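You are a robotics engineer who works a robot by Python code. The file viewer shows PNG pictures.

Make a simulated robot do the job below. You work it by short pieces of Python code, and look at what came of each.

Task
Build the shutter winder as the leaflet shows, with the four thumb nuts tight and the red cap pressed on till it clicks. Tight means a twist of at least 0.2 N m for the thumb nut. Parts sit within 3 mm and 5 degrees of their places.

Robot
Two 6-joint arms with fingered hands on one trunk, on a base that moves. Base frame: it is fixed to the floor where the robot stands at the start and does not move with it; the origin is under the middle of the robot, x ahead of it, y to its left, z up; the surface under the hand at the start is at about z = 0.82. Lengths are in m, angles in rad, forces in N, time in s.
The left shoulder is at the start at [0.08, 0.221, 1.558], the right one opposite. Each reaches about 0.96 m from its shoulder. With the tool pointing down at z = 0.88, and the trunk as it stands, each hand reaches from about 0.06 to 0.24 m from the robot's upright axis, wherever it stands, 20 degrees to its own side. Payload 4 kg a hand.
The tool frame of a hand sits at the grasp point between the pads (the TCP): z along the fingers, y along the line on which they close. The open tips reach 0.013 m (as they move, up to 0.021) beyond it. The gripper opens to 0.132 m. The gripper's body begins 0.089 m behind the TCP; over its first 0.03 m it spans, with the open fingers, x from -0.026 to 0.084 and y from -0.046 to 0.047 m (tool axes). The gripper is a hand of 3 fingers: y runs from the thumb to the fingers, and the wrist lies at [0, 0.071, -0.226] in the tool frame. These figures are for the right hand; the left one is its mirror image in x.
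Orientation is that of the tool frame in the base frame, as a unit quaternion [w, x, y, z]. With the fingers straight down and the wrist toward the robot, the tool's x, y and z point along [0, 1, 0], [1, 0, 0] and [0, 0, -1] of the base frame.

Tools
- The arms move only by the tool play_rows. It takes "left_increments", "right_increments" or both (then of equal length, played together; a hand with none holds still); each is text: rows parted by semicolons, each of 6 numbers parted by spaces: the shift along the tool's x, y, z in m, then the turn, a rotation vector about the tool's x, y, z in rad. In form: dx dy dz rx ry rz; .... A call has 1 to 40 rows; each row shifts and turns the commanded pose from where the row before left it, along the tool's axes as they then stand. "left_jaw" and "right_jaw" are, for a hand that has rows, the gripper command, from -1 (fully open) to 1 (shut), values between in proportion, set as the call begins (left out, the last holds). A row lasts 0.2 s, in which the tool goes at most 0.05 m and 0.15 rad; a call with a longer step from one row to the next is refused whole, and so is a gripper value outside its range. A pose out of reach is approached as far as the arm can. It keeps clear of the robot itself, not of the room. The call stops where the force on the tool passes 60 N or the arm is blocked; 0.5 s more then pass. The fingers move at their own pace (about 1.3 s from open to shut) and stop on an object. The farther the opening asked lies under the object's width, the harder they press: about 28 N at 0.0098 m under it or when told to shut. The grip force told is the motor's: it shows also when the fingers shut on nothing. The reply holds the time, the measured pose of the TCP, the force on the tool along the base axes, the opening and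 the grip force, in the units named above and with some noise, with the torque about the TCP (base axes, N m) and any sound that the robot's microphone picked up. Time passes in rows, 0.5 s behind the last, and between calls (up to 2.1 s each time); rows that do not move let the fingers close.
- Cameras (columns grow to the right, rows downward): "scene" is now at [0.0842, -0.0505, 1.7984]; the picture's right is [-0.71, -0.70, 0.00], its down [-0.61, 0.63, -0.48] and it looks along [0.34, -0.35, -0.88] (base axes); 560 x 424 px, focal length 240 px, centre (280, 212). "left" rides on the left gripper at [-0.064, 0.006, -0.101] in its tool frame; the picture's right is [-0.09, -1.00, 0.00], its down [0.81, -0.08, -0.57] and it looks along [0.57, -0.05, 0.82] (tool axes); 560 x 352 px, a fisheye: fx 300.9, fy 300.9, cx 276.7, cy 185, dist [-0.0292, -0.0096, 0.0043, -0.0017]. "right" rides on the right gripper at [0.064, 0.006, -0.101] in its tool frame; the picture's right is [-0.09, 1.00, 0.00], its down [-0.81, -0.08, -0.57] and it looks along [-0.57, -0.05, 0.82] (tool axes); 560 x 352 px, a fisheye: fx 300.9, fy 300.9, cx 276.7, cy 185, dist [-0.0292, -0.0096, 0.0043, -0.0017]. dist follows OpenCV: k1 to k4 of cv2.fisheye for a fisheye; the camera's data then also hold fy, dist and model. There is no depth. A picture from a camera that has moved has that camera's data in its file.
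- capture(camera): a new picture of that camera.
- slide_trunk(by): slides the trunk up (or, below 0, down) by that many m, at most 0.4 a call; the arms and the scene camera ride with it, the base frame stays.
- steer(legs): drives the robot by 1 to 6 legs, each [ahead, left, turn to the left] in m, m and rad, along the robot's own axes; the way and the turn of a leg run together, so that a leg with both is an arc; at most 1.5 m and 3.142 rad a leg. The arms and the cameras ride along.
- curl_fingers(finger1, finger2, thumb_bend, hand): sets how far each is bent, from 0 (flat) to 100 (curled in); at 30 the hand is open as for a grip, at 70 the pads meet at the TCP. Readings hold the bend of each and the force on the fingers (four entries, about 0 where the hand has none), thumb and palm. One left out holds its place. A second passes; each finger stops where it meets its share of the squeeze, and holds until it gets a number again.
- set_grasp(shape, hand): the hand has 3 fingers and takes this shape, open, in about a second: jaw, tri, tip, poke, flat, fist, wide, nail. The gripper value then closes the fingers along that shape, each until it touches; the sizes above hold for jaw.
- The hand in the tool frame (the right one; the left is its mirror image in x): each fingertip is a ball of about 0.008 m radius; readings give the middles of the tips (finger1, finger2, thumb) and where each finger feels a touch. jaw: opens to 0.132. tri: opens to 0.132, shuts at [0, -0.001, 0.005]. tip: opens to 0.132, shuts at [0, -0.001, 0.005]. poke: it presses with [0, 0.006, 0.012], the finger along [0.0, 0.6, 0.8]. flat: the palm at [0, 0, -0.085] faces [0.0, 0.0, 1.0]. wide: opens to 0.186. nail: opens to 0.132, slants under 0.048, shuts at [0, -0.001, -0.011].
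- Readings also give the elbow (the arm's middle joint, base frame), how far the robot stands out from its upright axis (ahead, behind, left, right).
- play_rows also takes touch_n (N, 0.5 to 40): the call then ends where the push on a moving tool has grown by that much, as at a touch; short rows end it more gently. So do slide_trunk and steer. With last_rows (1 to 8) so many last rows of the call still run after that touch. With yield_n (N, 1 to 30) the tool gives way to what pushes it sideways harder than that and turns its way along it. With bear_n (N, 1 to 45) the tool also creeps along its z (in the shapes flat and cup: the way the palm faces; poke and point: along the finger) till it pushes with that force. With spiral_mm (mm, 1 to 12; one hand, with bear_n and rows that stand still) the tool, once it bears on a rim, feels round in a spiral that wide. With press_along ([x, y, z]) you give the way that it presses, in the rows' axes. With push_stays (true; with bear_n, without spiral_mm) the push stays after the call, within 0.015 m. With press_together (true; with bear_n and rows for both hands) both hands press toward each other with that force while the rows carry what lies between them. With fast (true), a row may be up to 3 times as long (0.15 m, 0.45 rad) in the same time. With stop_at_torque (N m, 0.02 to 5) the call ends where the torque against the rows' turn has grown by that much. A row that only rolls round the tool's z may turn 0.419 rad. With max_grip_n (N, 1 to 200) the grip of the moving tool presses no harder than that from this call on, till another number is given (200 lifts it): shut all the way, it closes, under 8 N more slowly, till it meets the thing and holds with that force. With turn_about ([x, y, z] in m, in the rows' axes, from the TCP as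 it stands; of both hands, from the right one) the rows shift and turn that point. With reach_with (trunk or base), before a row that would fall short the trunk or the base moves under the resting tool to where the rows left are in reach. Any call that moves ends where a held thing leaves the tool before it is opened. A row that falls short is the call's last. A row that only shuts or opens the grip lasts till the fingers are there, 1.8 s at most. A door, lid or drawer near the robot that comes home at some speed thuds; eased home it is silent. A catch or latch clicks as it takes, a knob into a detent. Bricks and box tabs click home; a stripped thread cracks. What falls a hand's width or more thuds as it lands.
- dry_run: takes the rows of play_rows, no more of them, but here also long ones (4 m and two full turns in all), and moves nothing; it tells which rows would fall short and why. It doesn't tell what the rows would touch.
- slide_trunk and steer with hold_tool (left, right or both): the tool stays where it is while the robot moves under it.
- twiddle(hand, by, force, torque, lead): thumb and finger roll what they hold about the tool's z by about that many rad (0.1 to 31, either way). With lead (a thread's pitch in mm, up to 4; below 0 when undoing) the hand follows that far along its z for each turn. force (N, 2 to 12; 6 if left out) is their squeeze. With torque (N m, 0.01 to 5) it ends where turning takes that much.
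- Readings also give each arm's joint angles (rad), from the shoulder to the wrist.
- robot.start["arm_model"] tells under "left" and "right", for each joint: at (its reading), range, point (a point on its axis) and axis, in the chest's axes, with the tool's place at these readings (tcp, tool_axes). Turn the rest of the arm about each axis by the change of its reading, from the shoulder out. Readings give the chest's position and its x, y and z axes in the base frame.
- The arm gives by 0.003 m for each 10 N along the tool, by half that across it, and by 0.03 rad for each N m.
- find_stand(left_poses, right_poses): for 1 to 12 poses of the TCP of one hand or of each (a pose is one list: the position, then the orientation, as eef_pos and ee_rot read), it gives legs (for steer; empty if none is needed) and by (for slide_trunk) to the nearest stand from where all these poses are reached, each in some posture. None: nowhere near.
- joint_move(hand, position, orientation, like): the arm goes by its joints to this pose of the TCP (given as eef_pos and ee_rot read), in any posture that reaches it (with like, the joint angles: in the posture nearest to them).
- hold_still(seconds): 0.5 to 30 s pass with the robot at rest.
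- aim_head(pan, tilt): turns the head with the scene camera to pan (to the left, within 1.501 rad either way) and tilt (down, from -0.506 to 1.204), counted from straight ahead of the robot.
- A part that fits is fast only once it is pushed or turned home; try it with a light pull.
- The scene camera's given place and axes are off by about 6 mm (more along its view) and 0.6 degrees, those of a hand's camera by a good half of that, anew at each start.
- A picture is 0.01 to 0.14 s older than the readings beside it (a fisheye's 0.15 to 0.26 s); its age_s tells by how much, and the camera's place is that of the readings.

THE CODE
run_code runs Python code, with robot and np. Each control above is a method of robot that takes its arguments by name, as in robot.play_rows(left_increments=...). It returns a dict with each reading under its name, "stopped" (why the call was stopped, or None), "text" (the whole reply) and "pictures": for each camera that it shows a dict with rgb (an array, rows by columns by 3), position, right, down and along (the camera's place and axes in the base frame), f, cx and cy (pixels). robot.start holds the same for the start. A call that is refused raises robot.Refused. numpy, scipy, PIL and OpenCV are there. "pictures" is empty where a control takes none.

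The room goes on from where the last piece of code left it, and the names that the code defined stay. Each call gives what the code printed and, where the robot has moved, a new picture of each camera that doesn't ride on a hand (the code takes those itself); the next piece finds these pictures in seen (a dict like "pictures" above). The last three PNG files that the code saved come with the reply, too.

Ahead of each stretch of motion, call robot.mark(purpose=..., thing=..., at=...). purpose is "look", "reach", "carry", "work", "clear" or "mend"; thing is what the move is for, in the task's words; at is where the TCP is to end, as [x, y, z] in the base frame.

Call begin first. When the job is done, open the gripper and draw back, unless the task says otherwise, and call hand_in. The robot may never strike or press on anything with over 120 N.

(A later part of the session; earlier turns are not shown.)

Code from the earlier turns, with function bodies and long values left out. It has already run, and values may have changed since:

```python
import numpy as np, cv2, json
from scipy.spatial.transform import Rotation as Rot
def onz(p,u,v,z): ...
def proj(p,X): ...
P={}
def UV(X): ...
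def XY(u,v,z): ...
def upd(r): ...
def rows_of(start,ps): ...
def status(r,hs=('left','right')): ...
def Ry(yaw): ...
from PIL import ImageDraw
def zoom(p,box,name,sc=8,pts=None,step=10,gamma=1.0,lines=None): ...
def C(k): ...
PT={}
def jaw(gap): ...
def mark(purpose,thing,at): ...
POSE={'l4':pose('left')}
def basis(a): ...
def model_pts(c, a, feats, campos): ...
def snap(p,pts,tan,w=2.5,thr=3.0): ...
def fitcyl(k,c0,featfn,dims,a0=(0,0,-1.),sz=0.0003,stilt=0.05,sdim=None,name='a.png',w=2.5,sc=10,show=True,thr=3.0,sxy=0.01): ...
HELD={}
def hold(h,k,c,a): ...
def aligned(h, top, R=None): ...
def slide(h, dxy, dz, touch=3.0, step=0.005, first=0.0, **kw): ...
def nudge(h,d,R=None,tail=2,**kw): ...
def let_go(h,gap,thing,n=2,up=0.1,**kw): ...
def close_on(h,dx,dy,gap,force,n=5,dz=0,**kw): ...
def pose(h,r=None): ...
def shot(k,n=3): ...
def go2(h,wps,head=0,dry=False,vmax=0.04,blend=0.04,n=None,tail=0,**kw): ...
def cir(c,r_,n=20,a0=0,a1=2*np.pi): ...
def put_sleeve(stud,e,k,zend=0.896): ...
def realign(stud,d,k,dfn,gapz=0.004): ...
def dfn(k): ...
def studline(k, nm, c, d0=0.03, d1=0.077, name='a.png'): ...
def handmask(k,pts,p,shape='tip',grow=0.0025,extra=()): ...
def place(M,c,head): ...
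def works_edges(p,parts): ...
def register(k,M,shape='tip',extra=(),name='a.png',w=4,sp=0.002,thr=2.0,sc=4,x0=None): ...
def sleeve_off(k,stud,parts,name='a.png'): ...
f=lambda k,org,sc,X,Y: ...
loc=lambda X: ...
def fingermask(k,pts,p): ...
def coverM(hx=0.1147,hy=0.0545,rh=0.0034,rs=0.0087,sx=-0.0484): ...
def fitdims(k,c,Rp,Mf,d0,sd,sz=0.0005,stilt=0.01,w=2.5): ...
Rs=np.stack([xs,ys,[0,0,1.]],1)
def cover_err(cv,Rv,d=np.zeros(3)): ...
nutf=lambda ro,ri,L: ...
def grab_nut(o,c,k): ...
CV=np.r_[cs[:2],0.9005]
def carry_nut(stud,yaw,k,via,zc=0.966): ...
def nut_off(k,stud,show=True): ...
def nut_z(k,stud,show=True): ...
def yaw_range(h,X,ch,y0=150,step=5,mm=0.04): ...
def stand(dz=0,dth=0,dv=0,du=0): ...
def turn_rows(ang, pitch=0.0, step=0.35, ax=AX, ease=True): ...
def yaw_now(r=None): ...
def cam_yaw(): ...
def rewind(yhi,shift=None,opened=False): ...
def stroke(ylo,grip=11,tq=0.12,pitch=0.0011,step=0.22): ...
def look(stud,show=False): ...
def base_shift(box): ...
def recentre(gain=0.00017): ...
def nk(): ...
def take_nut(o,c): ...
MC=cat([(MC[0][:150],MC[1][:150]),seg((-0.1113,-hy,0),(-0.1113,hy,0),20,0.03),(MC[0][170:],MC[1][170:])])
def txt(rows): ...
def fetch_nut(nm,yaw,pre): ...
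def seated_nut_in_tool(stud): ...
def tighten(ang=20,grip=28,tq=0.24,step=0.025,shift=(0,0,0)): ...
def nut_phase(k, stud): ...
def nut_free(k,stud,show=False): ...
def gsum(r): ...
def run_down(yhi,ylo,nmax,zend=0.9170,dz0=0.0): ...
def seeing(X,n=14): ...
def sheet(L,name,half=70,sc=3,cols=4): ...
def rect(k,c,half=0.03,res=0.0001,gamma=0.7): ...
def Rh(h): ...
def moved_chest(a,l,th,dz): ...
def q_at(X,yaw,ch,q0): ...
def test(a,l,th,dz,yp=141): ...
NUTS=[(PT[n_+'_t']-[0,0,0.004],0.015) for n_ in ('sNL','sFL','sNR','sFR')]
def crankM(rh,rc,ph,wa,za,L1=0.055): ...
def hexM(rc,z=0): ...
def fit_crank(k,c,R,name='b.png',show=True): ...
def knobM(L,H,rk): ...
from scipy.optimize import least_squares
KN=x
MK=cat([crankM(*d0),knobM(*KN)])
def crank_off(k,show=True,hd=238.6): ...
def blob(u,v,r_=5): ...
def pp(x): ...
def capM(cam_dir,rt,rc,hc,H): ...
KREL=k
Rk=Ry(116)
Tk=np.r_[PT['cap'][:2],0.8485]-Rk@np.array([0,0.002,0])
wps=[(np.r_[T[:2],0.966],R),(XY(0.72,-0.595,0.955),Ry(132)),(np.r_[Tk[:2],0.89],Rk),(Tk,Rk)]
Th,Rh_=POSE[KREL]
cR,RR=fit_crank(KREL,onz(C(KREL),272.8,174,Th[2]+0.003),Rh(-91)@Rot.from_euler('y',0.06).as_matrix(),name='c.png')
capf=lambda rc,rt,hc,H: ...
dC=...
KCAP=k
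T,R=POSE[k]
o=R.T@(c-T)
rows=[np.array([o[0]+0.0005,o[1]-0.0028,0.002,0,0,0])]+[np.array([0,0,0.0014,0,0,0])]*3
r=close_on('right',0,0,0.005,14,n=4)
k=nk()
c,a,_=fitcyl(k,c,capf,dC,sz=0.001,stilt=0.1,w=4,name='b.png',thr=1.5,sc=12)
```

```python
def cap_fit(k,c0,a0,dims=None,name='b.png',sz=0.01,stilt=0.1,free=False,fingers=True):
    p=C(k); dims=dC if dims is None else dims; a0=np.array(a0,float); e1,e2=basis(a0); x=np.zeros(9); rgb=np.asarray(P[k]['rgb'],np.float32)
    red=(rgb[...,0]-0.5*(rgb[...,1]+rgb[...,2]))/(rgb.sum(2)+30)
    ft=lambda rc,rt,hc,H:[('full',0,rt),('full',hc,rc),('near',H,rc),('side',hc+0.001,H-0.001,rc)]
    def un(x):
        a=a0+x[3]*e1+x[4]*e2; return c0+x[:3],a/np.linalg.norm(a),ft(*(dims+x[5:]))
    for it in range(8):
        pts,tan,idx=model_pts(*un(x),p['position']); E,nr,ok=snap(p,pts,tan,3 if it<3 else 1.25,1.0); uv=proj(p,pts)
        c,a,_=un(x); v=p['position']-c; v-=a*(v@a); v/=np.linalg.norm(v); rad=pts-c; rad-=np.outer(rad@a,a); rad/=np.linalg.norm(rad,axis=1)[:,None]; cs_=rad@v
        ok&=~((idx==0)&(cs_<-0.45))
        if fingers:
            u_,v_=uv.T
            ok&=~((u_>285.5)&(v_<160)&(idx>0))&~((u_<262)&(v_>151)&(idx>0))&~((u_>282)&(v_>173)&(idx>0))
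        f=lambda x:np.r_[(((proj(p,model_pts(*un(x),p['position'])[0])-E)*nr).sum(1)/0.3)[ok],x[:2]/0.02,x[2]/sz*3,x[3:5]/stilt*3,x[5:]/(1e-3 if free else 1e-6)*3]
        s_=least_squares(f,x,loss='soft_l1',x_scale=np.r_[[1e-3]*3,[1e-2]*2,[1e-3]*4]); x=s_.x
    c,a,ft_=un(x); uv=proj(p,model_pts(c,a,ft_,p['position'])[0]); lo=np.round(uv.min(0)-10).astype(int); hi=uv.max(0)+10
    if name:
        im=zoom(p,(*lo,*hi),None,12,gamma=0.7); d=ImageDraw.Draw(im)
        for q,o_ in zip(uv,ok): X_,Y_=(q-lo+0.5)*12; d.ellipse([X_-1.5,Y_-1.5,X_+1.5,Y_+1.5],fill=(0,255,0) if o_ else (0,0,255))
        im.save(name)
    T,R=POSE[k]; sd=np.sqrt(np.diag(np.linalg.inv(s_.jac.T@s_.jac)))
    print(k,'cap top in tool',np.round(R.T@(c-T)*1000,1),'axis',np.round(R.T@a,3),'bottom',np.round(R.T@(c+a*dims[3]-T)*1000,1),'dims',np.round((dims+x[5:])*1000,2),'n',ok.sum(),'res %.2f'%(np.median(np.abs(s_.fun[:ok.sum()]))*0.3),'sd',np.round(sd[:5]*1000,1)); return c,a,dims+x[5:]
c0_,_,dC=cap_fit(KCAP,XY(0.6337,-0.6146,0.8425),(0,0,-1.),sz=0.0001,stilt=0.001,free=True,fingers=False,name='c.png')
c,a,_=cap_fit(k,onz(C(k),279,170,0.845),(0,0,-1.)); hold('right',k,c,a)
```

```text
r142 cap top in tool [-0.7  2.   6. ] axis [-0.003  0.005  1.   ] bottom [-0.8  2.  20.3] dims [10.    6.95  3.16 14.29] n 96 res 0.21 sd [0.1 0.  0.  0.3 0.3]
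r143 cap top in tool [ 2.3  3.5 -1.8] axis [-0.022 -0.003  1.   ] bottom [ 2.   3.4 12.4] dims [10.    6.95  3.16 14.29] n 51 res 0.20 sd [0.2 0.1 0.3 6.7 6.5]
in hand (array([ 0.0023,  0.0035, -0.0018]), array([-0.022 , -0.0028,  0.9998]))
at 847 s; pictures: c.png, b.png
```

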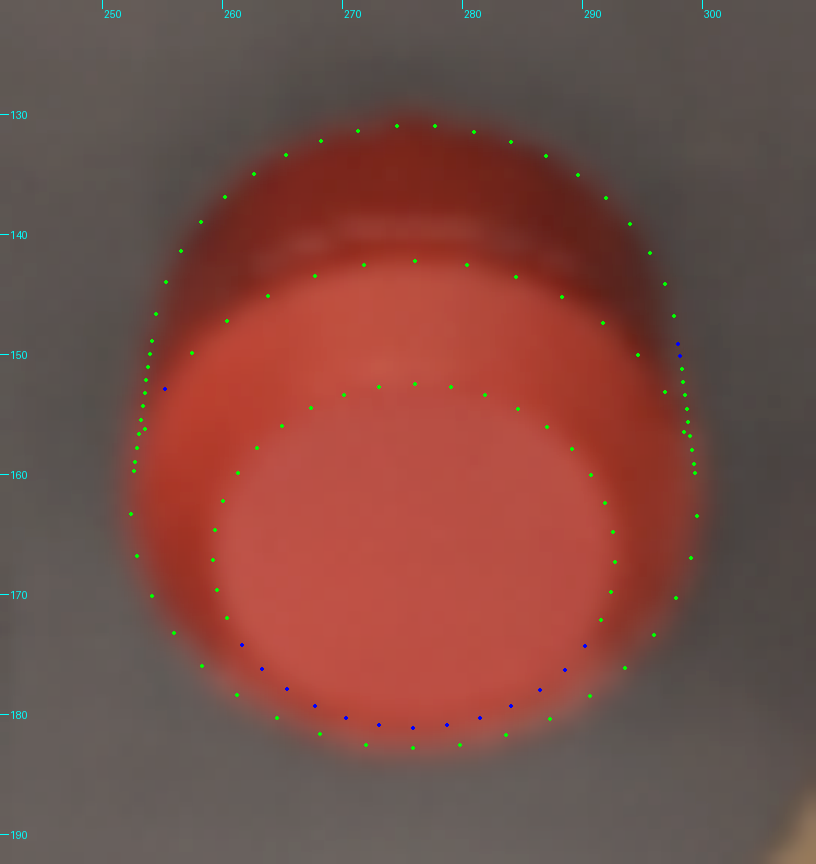

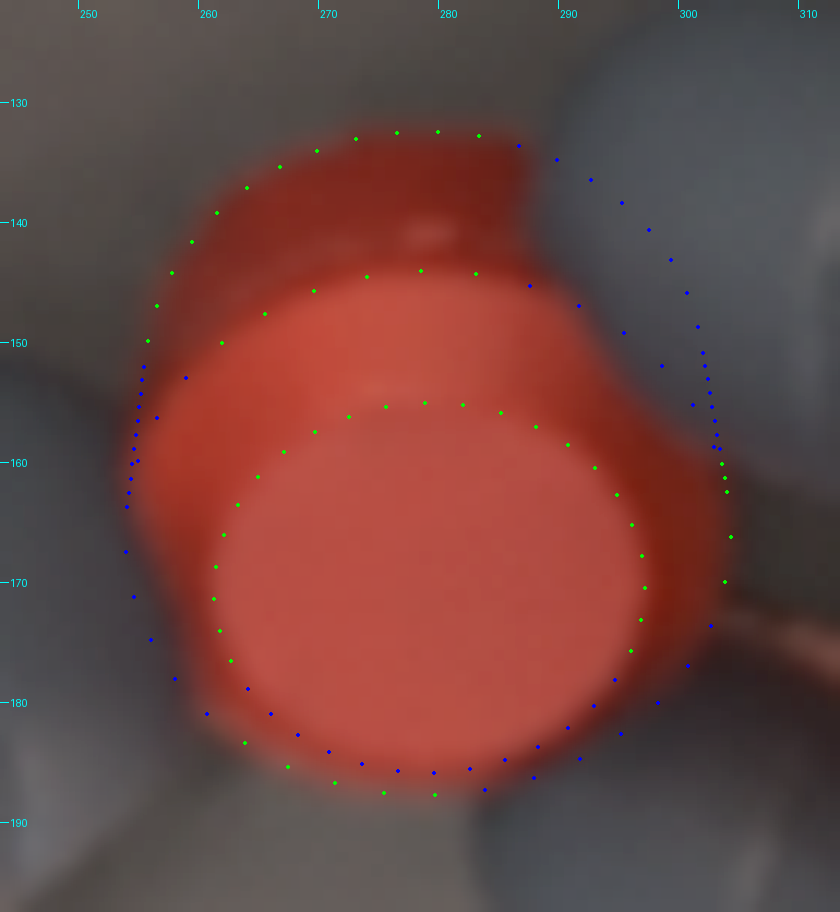

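```python
zoom(P[KREL],(255,160,295,200),'c.png',22,gamma=1.1)
HELD['right']=(np.array([0.0026,0.0035,-0.0022]),HELD['right'][1]); HC=dC[3]
tipw=XY(0.8255,-0.5792,0.936)
Tt,Rt=aligned('right',tipw+[0,0,HC+0.0075],Ry(150)); T,R=pose('right')
Rm=Rot.from_rotvec(0.5*Rot.from_matrix(Rt@R.T).as_rotvec()).as_matrix()@R
wps=[(np.r_[T[:2],0.89],R),(XY(0.71,-0.597,0.962),Rm),(np.r_[Tt[:2],0.970],Rt),(Tt,Rt)]
mark('carry','red cap',Tt-[0,0,0.016])
r=go2('right',wps,vmax=0.032,blend=0.018,tail=3); print(r['right_fingertips'],r['right_finger forces'],r.get('right_touch'))
k=nk(); shot(k,4); zoom(P[k],(0,0,560,352),'a.png',2,gamma=0.8)
T,R=POSE[k]; c,a,_=cap_fit(k,T+R@HELD['right'][0],R@HELD['right'][1])
```

```text
t 849.5 stopped None
right uvz [ 0.8328 -0.579   0.9536] yaw 150.2 tilt [-0.012 -0.014] F [0.2, -0.3, 0.2] T [-0.01, 0.04, 0.02] gap 0.0135 gf 9.9
  err mm [ 3.  -0.2 -1.9] maxerr 0.0000 minmargin 0.38(end 0.63) elbow zmin 1.064 qend [-0.21  0.72  0.    1.   -0.47 -1.21 -2.37]
[[0.0114, 0.0151, 0.0053], [-0.0121, 0.0112, 0.0045], [-0.0004, -0.0127, 0.003]] [7.2, 2.0, 0.0, 0.1, 8.0, 0.0] [[0.0078, 0.011, 0.0036], [-0.0073, 0.0079, 0.0035], [0.0011, -0.0072, 0.0027]]
r144 cap top in tool [ 1.4  3.3 -0.9] axis [-0.     0.009  1.   ] bottom [ 1.3  3.4 13.4] dims [10.    6.95  3.16 14.29] n 50 res 0.24 sd [0.1 0.1 0.4 8.3 5.9]
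at 850 s; pictures: scene, c.png, a.png, b.png
```

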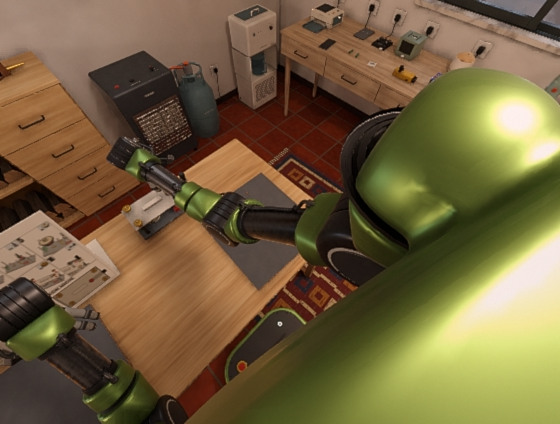

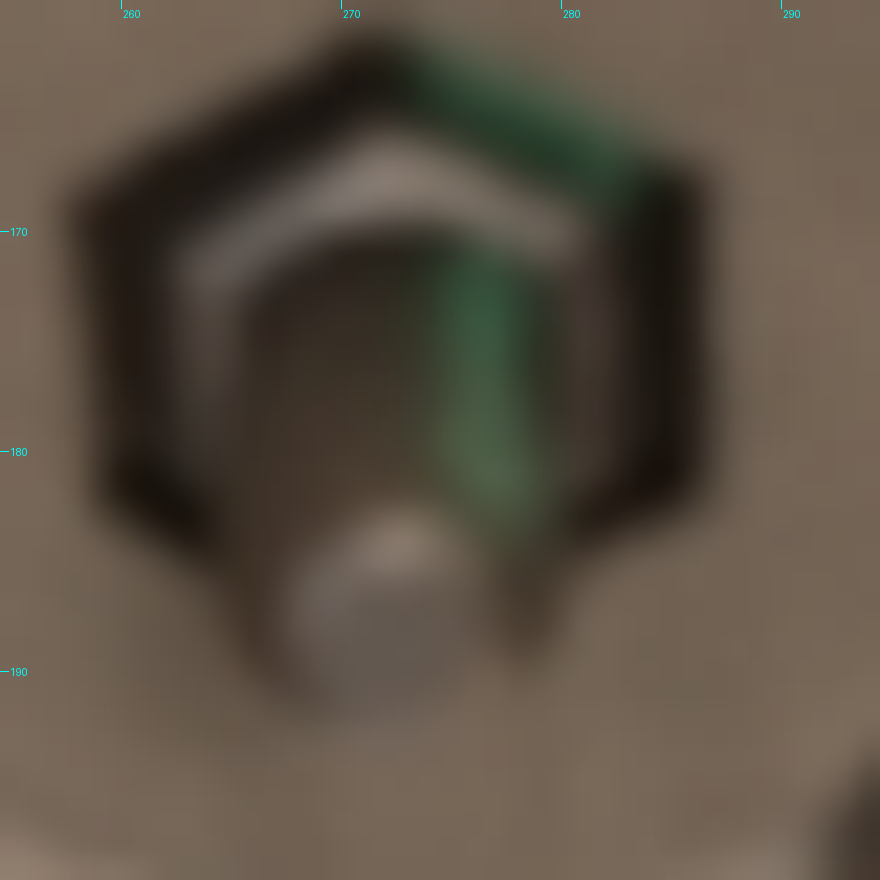

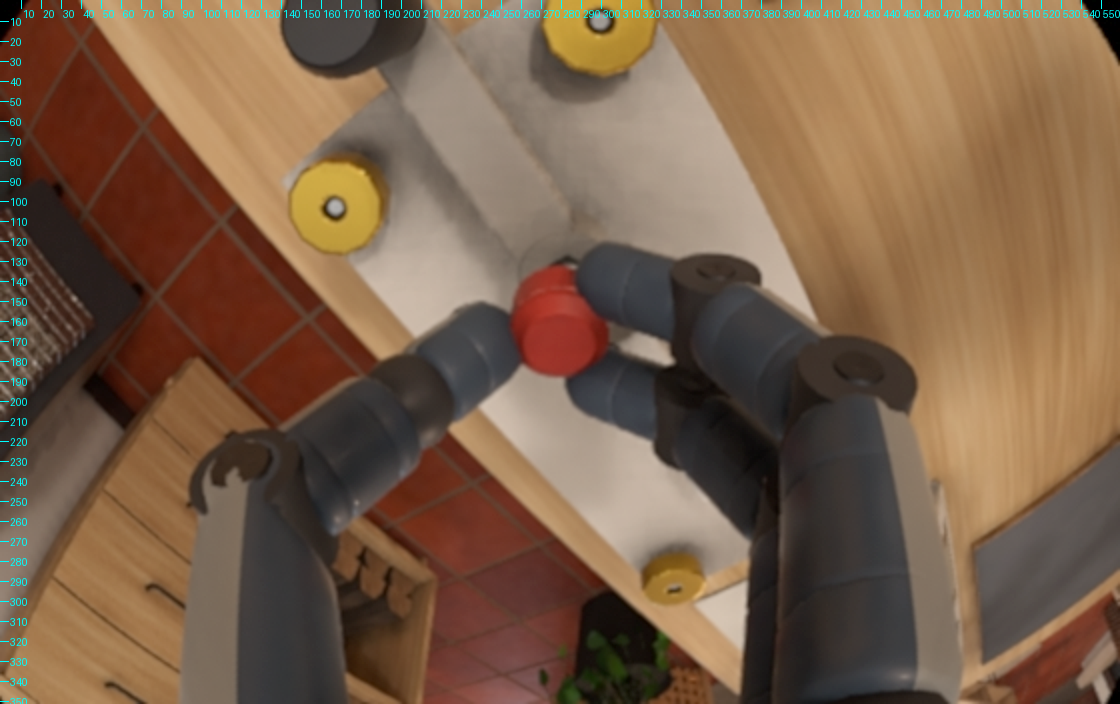

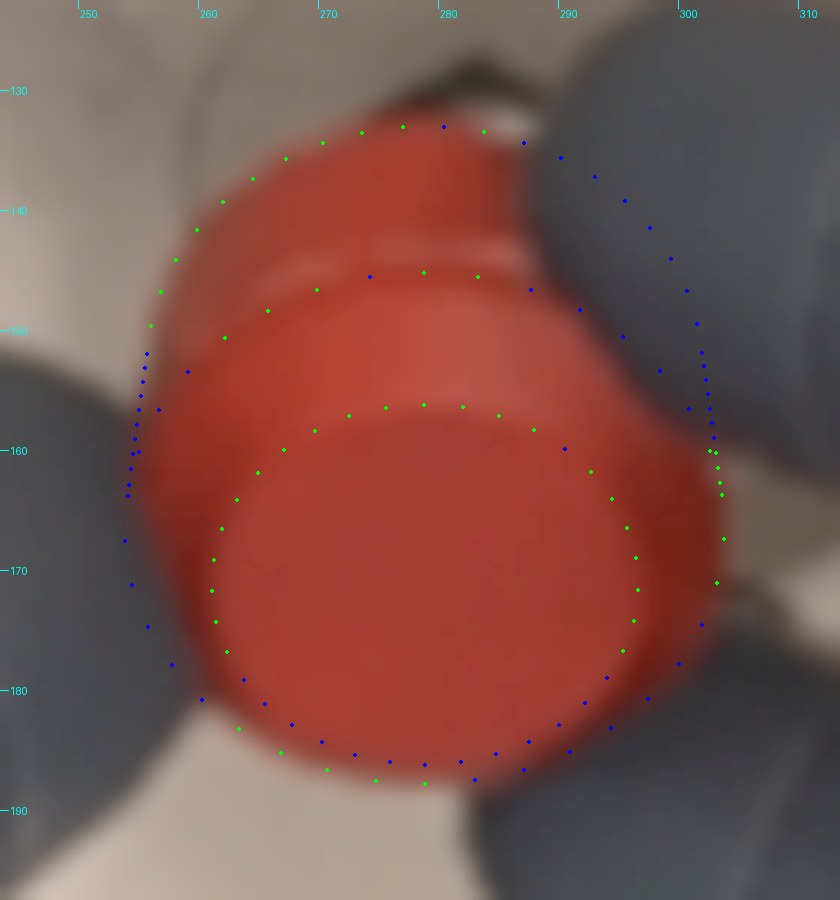

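```python
import io,contextlib
def reg_cover(k,c,Rp,show=False,extra=()):
    M=(CV+MC[0]@Rs.T,MC[1]@Rs.T); M=(M[0][:210],M[1][:210])
    ext=NUTS+list(extra)+[(c+Rp@np.array([0,0,-z]),0.0135) for z in (0,0.01,0.02)]+[(c+Rp@np.array([l,0,-0.003]),0.0115) for l in np.arange(0.01,0.085,0.006)]+[(c+Rp@np.array([KN[0],0,z]),0.012) for z in np.arange(0,0.04,0.005)]
    return register(k,M,extra=ext,name='c.png' if show else None,sc=3,w=6,sp=0.003)
xr=reg_cover(KREL,cR,RR)
tipK=onz(C(KREL),272.0,188.4,cR[2]+0.0092); hubW=cR+xr; tipW=tipK+xr
print('hub',UV(hubW),'tip',UV(tipW),'tip-hub',UV(tipW-hubW)*1000)
def cap_off(k,show=True):
    T,R=POSE[k]; c,a,_=cap_fit(k,T+R@HELD['right'][0],R@HELD['right'][1],name='b.png' if show else None)
    x=reg_cover(k,hubW,RR,show)
    if show:
        im=zoom(P[k],(215,75,325,185),None,9,gamma=1.0); d=ImageDraw.Draw(im)
        for q in proj(C(k),hubW-x+np.r_[MK[0],cir((0,0,0),0.012,60)[0]]@RR.T): X_,Y_=(q-[215,75]+0.5)*9; d.ellipse([X_-2,Y_-2,X_+2,Y_+2],fill=(0,255,0))
        im.save('a.png')
    bot=c+a*HC; e=tipW-x-bot; print('  tip-bottom',np.round(UV(e)*1000,1),'tool',np.round(R.T@e*1000,1),'tip in tool',np.round(R.T@(tipW-x-T)*1000,1),'cap top z %.4f'%(c+x)[2],'axis',np.round(UV(a)[:2],3)); return e,c,a,x
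e,c,a,x=cap_off(k)
```

```text
r141 camera shift [ 1.2 -1.7 -0.3] sd [0.05 0.11 0.11] n 56 res 0.17
hub [ 0.826  -0.5806  0.9274] tip [ 0.8261 -0.5805  0.9366] tip-hub [0.0799 0.0957 9.2   ]
r144 cap top in tool [ 1.4  3.3 -0.9] axis [-0.     0.009  1.   ] bottom [ 1.3  3.4 13.4] dims [10.    6.95  3.16 14.29] n 50 res 0.24 sd [0.1 0.1 0.4 8.3 5.9]
r144 camera shift [-0.6 -2.7  1.5] sd [0.05 0.14 0.11] n 64 res 0.07
  tip-bottom [-2.3  0.8 -5.1] tool [0.3 2.4 5.1] tip in tool [ 1.7  5.8 18.5] cap top z 0.9560 axis [-0.021 -0.008]
at 850 s; pictures: b.png, c.png, a.png
```

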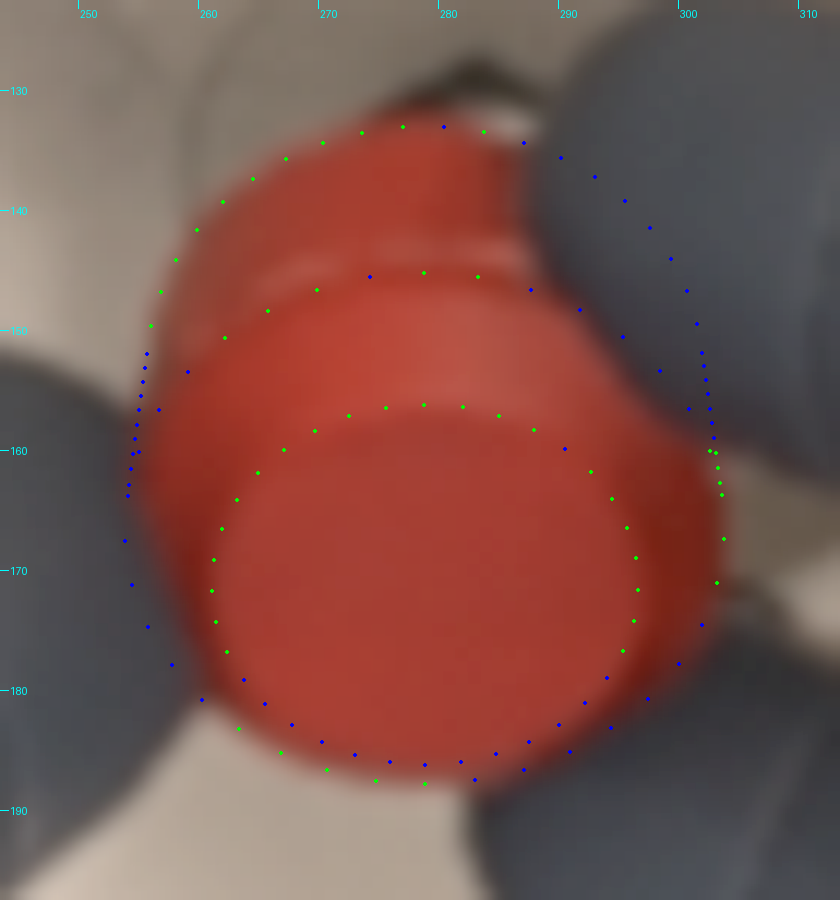

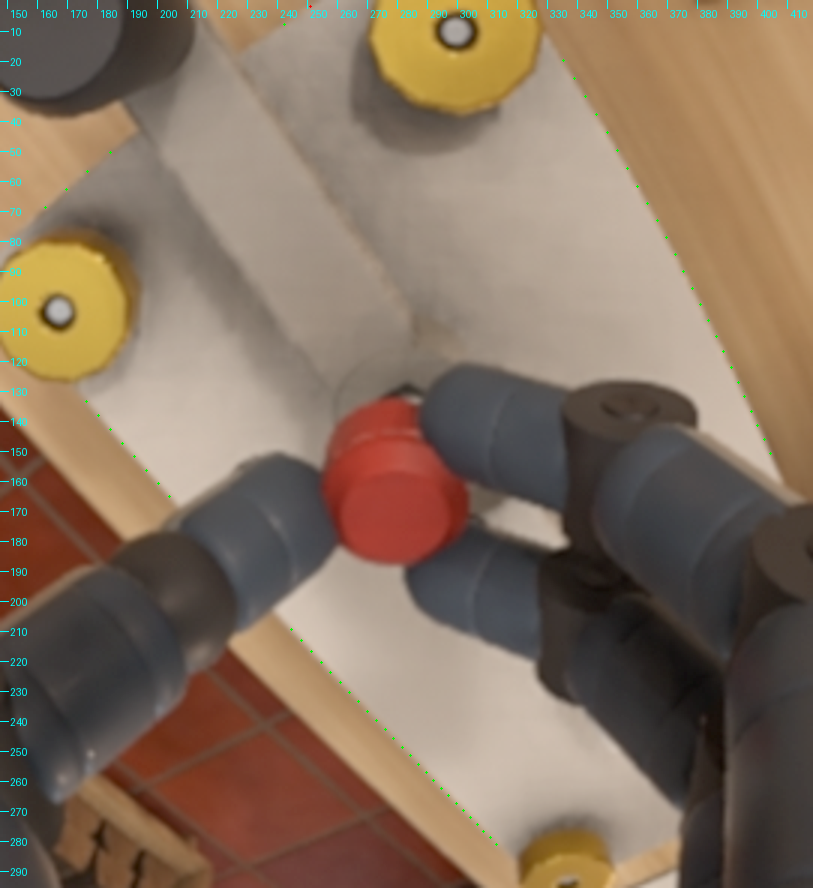

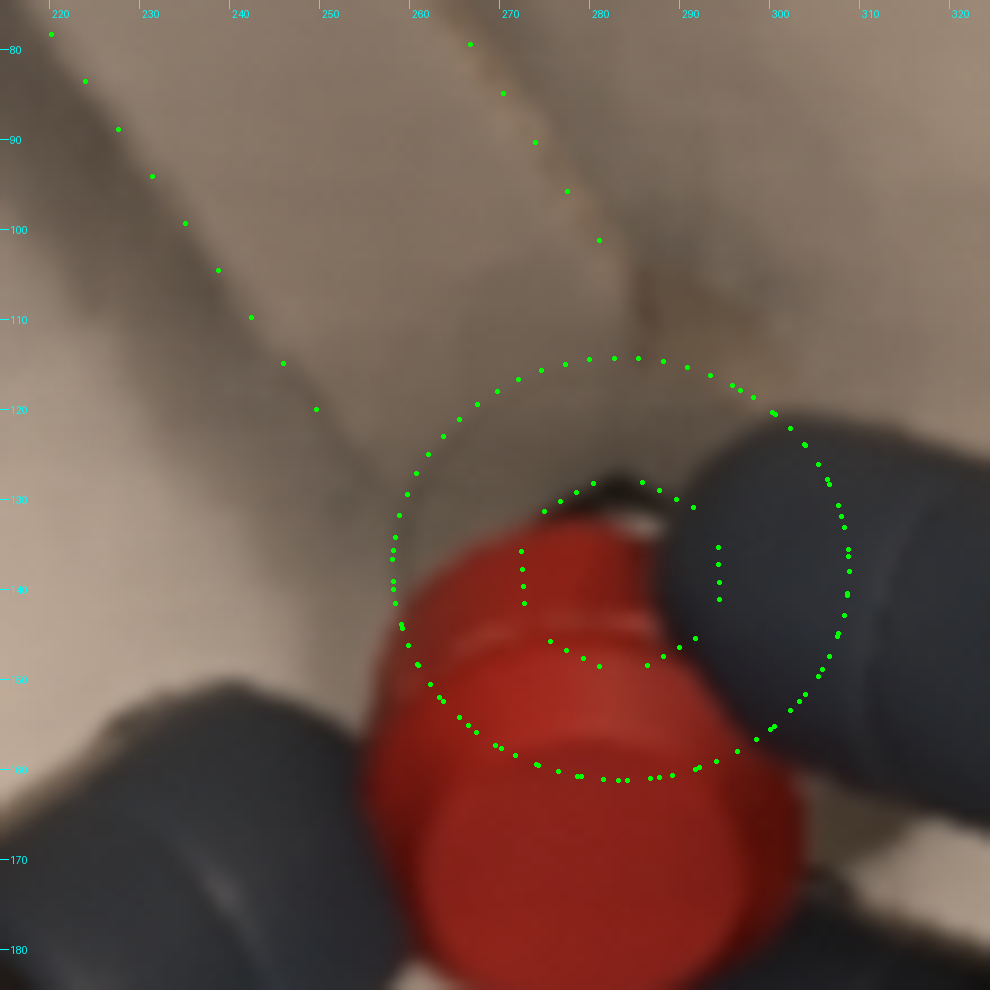

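```python
HELD['right']=(np.array([0.0021,0.0034,-0.0016]),np.array([-0.01,0.003,1.]))
T,R=pose('right'); tip_t=R.T@(tipW-x-POSE[k][0]); tipr=T+R@tip_t
Tt,Rt=aligned('right',tipr+[0,0,HC+0.0035],R)
r=nudge('right',Tt-T,R=Rt,tail=3)
k=nk(); shot(k,4); e,c,a,x=cap_off(k)
```

```text
t 850.4 None asked [-2.1  1.3 -2.3] moved [-2.9  0.4 -2.3] F [-0.6, -0.1, 0.6]
r145 cap top in tool [ 2.   3.3 -2. ] axis [0.008 0.025 1.   ] bottom [ 2.1  3.6 12.3] dims [10.    6.95  3.16 14.29] n 52 res 0.25 sd [0.2 0.2 0.4 7.8 5.8]
r145 camera shift [ 0.7 -0.9  1.1] sd [0.06 0.22 0.11] n 63 res 0.07
  tip-bottom [-0.2 -0.9 -3.5] tool [ 0.8 -0.2  3.5] tip in tool [ 2.9  3.4 15.8] cap top z 0.9544 axis [-0.032 -0.002]
at 850 s; pictures: scene, b.png, c.png, a.png
```

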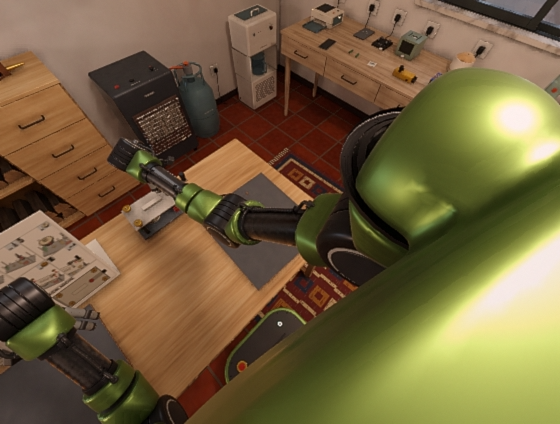

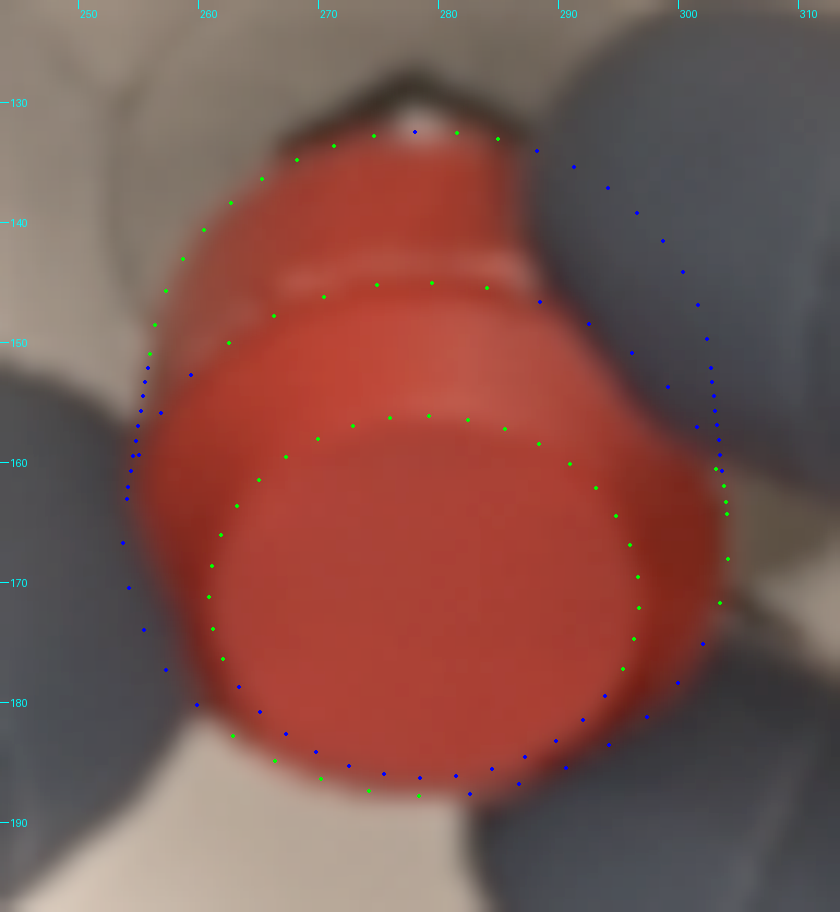

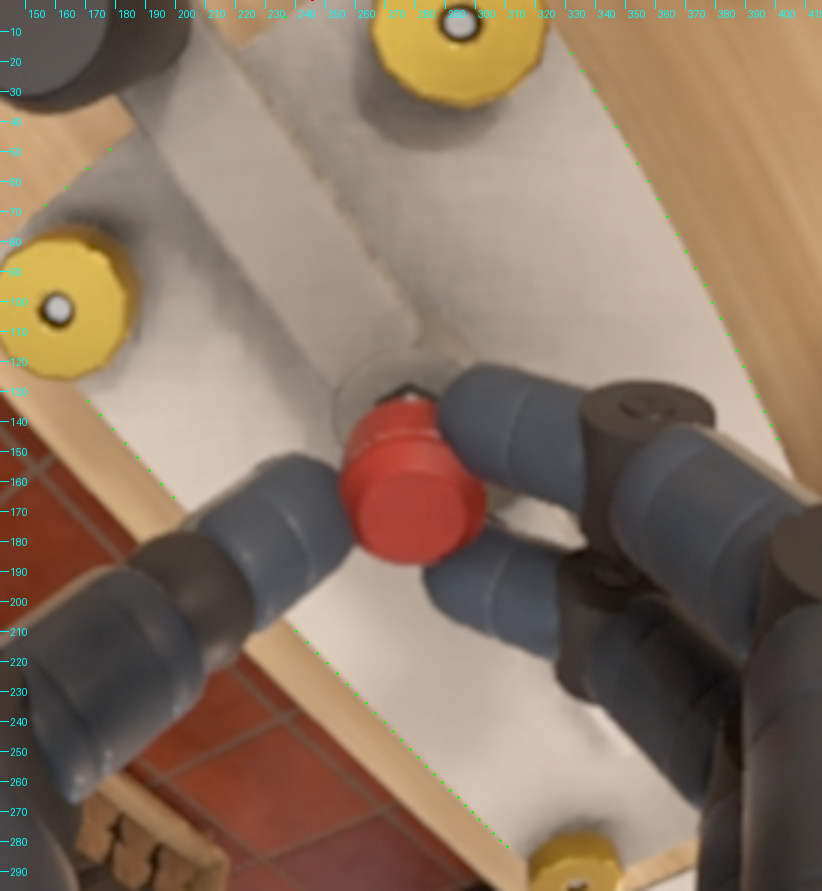

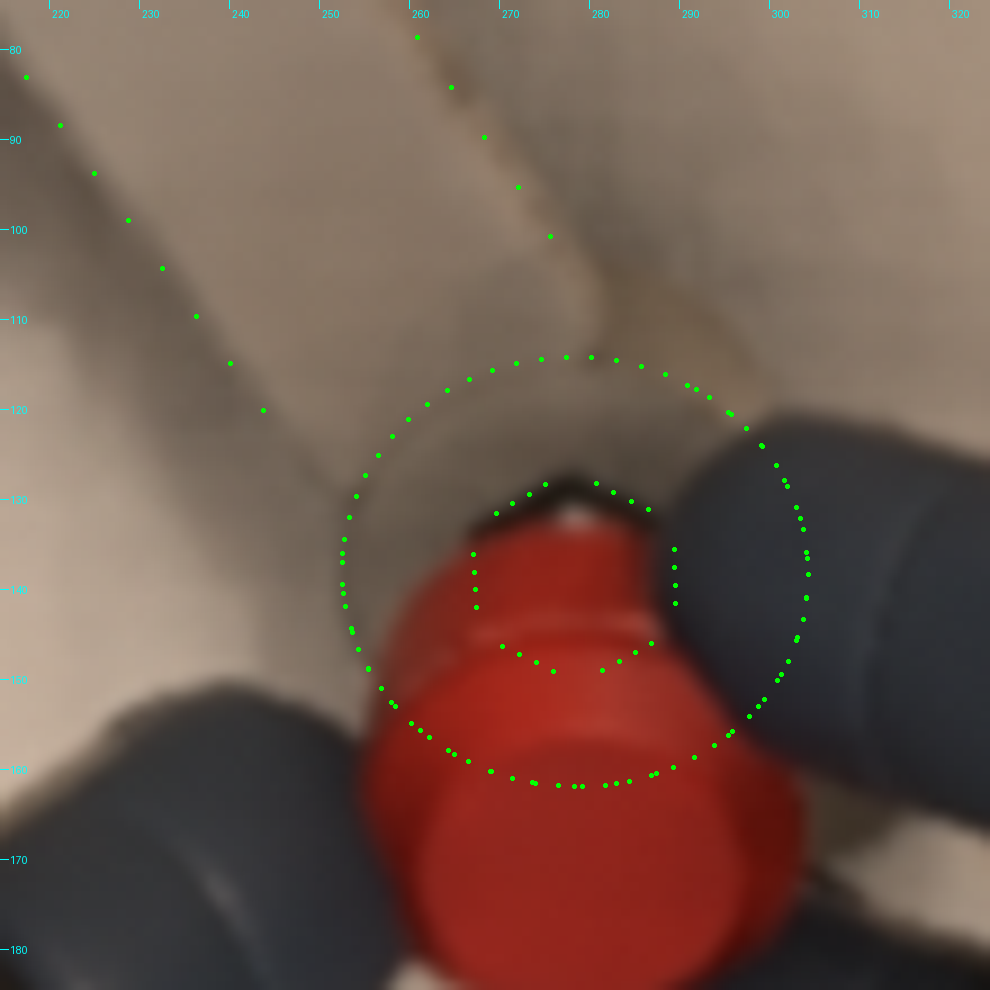

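```python
def sounds(r): return [l for l in r['text'].split('\n') if any(w in l.lower() for w in ('sound','heard','micro','click'))]
T,R=pose('right')
r=slide('right',R@np.array([0.0005,-0.0001,0]),0.013,touch=3.5,step=0.0016); print(r['right_fingertips'],r['right_finger forces'],sounds(r))
k=nk(); shot(k,4); e,c,a,x=cap_off(k)
```

```text
t 852.9 stopped None
right uvz [ 0.8293 -0.5784  0.9414] yaw 150.2 tilt [-0.008 -0.006] F [1.5, 0.0, 1.8] T [0.03, -0.01, -0.03] gap 0.0138 gf 9.4
moved [-0.5445  0.2086 -9.9   ]
[[0.0114, 0.0151, 0.0053], [-0.0121, 0.0112, 0.0045], [-0.0004, -0.0127, 0.003]] [7.9, 2.4, 0.1, 0.0, 8.3, 0.0] []
r146 cap top in tool [ 1.1  3.2 -1. ] axis [-0.02  -0.012  1.   ] bottom [ 0.8  3.  13.3] dims [10.    6.95  3.16 14.29] n 47 res 0.18 sd [0.1 0.1 0.3 7.7 5.9]
r146 camera shift [-0.4 -1.8 -0.3] sd [0.05 0.15 0.11] n 60 res 0.1
  tip-bottom [ 0.2 -1.   8.9] tool [ 0.8 -0.7 -8.8] tip in tool [1.7 2.4 4.5] cap top z 0.9421 axis [0.016 0.004]
at 853 s; pictures: scene, b.png, c.png, a.png
```

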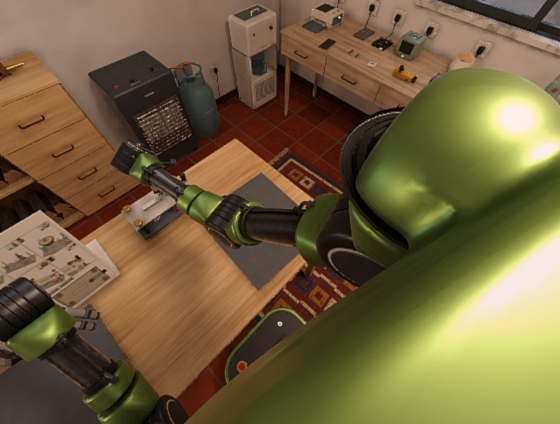

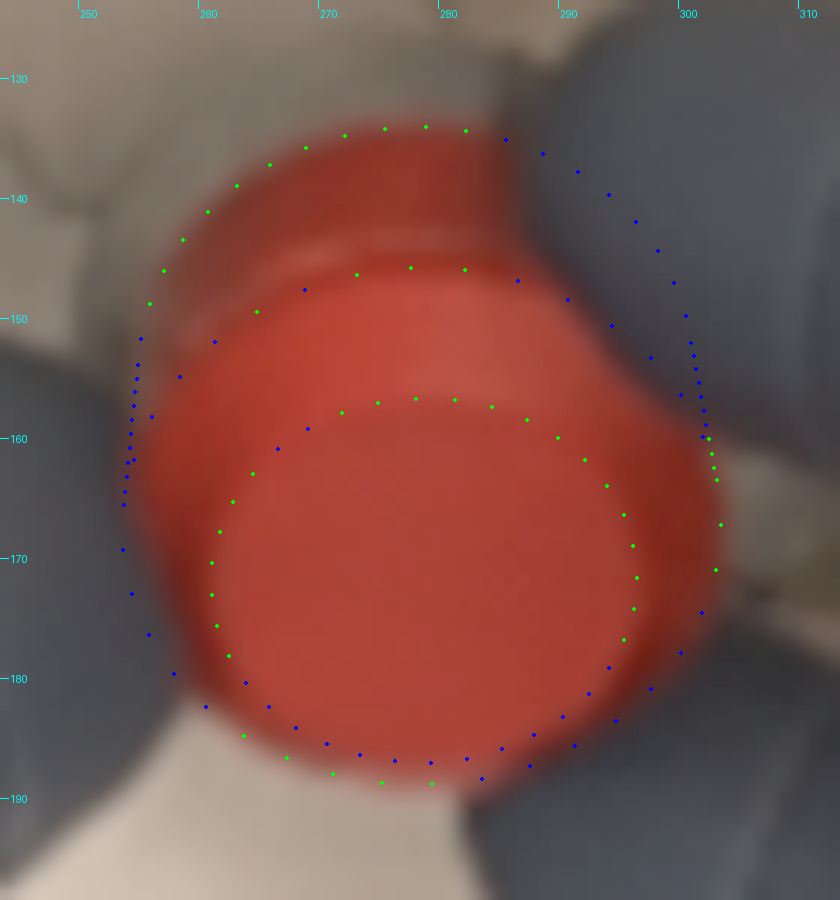

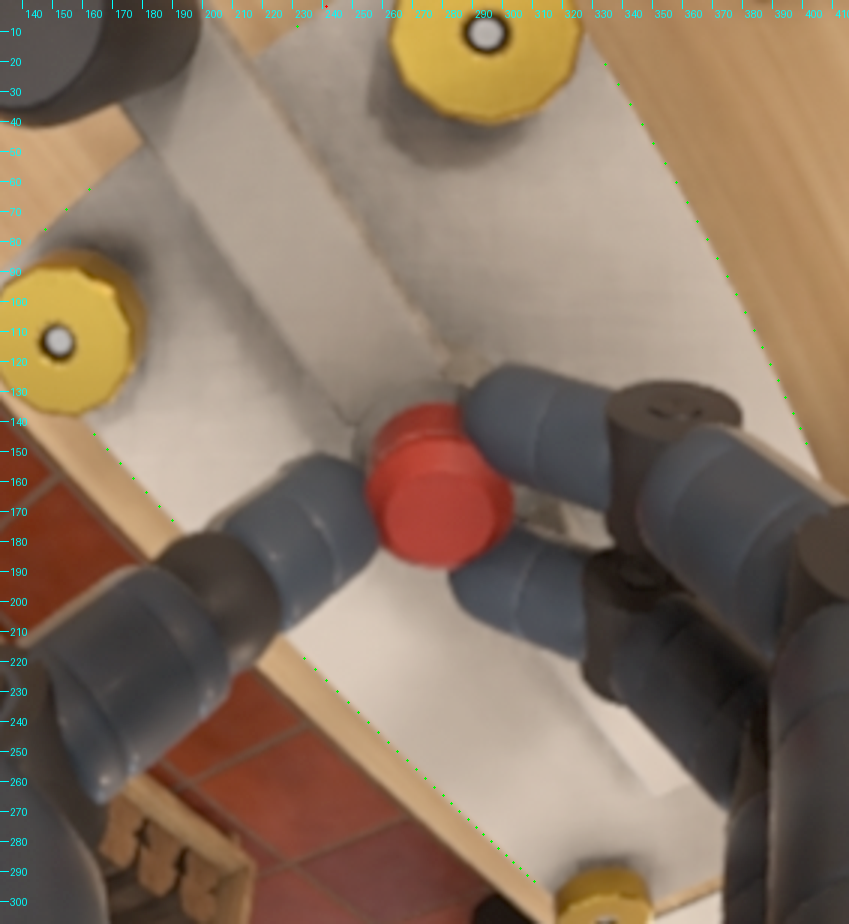

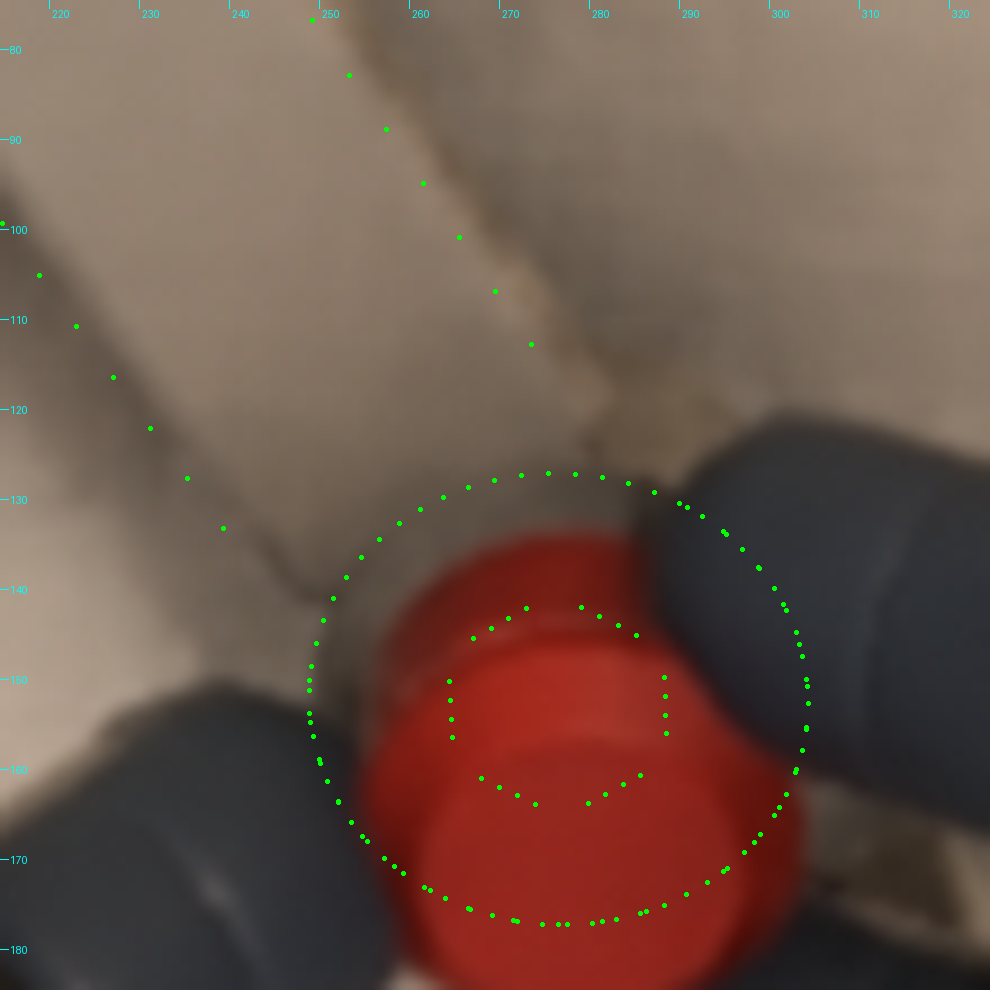

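```python
print([k_ for k_ in r.keys()])
T,R=pose('right'); mark('work','red cap',T-[0,0,0.002])
F=np.array(r['right_ft_force']); d=np.r_[F[:2]*0.00015,0]
ps=[(T+d,R),(T+d,R)]+[(T+d-[0,0,0.001*(i+1)],R) for i in range(7)]
r=upd(robot.play_rows(right_increments=txt(rows_of((T,R),ps)),right_jaw=1.0,max_grip_n=22,touch_n=14)); status(r,('right',)); print(r['right_fingertips'],r['right_finger forces'],r.get('right_touch'),sounds(r)); print(r['text'][:300],'...',r['text'][-400:])
k=nk(); shot(k,4); e,c,a,x=cap_off(k)
```

```text
['stopped', 'text', 't', 'left_eef_pos', 'left_ee_rot', 'left_ft_force', 'left_torque', 'left_finger_gap', 'left_finger_force', 'left_shape', 'left_bend', 'left_finger forces', 'left_fingertips', 'left_joint angles', 'left_elbow', 'right_eef_pos', 'right_ee_rot', 'right_ft_force', 'right_torque', 'right_finger_gap', 'right_finger_force', 'right_shape', 'right_bend', 'right_finger forces', 'right_fingertips', 'right_touch', 'right_joint angles', 'right_elbow', "right joints allow a turn about the tool's z of", 'trunk travel left (down, up)', 'robot x, y, heading', 'stands out', 'chest position', 'chest axes', 'head pan, tilt', 'pictures']
t 854.9 stopped None
right uvz [ 0.8292 -0.5771  0.9387] yaw 150.2 tilt [-0.005 -0.006] F [0.8, 1.4, 11.9] T [0.02, 0.1, -0.04] gap 0.0132 gf 22.1
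[[0.0122, 0.0131, 0.0044], [-0.0127, 0.009, 0.0031], [0.0008, -0.012, 0.003]] [22.3, 9.7, 0.0, 0.0, 20.7, 0.1] [[0.008, 0.0095, 0.0061], [-0.0073, 0.0061, 0.0036], [0.0004, -0.007, 0.0019]] []
t: 854.9
left_eef_pos: [0.5246, -0.2929, 1.0215]
left_ee_rot: [0.004, 0.876, -0.483, -0.002]
left_ft_force: [0.3, 0.3, 0.3]
left_torque: [0.0, -0.01, 0.03]
left_finger_gap: 0.0709
left_finger_force: 0.1
left_shape: tip
left_bend: [48.0, 48.0, 48.0]
left_finger forces: [0.1, 0.0, 0.0, 0.0, 0.1, 0.0]
 ... ght_elbow: [0.3157, -0.6893, 1.1527]
right joints allow a turn about the tool's z of: [0.873, -0.524]
trunk travel left (down, up): [-0.673, 0.167]
robot x, y, heading: [0.0084, -0.4668, -0.182]
stands out: [0.798, 0.29, 0.333, 0.289]
chest position: [0.0123, -0.4485, 1.4213]
chest axes: [[0.9835, -0.1808, -0.0014], [0.1808, 0.9834, -0.014], [0.004, 0.0135, 0.9999]]
head pan, tilt: [-0.796, 1.063]
r147 cap top in tool [ 0.7  3.1 -2.6] axis [ 0.032 -0.007  0.999] bottom [ 1.1  3.  11.7] dims [10.    6.95  3.16 14.29] n 50 res 0.29 sd [0.2 0.2 0.4 8.1 6.5]
r147 camera shift [ 0.3 -2.1 -0.2] sd [0.04 0.11 0.11] n 60 res 0.08
  tip-bottom [-0.3 -1.7  9.8] tool [ 1.7 -0.6 -9.8] tip in tool [2.8 2.4 1.9] cap top z 0.9411 axis [-0.011 -0.036]
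at 855 s; pictures: scene, b.png, c.png, a.png
```

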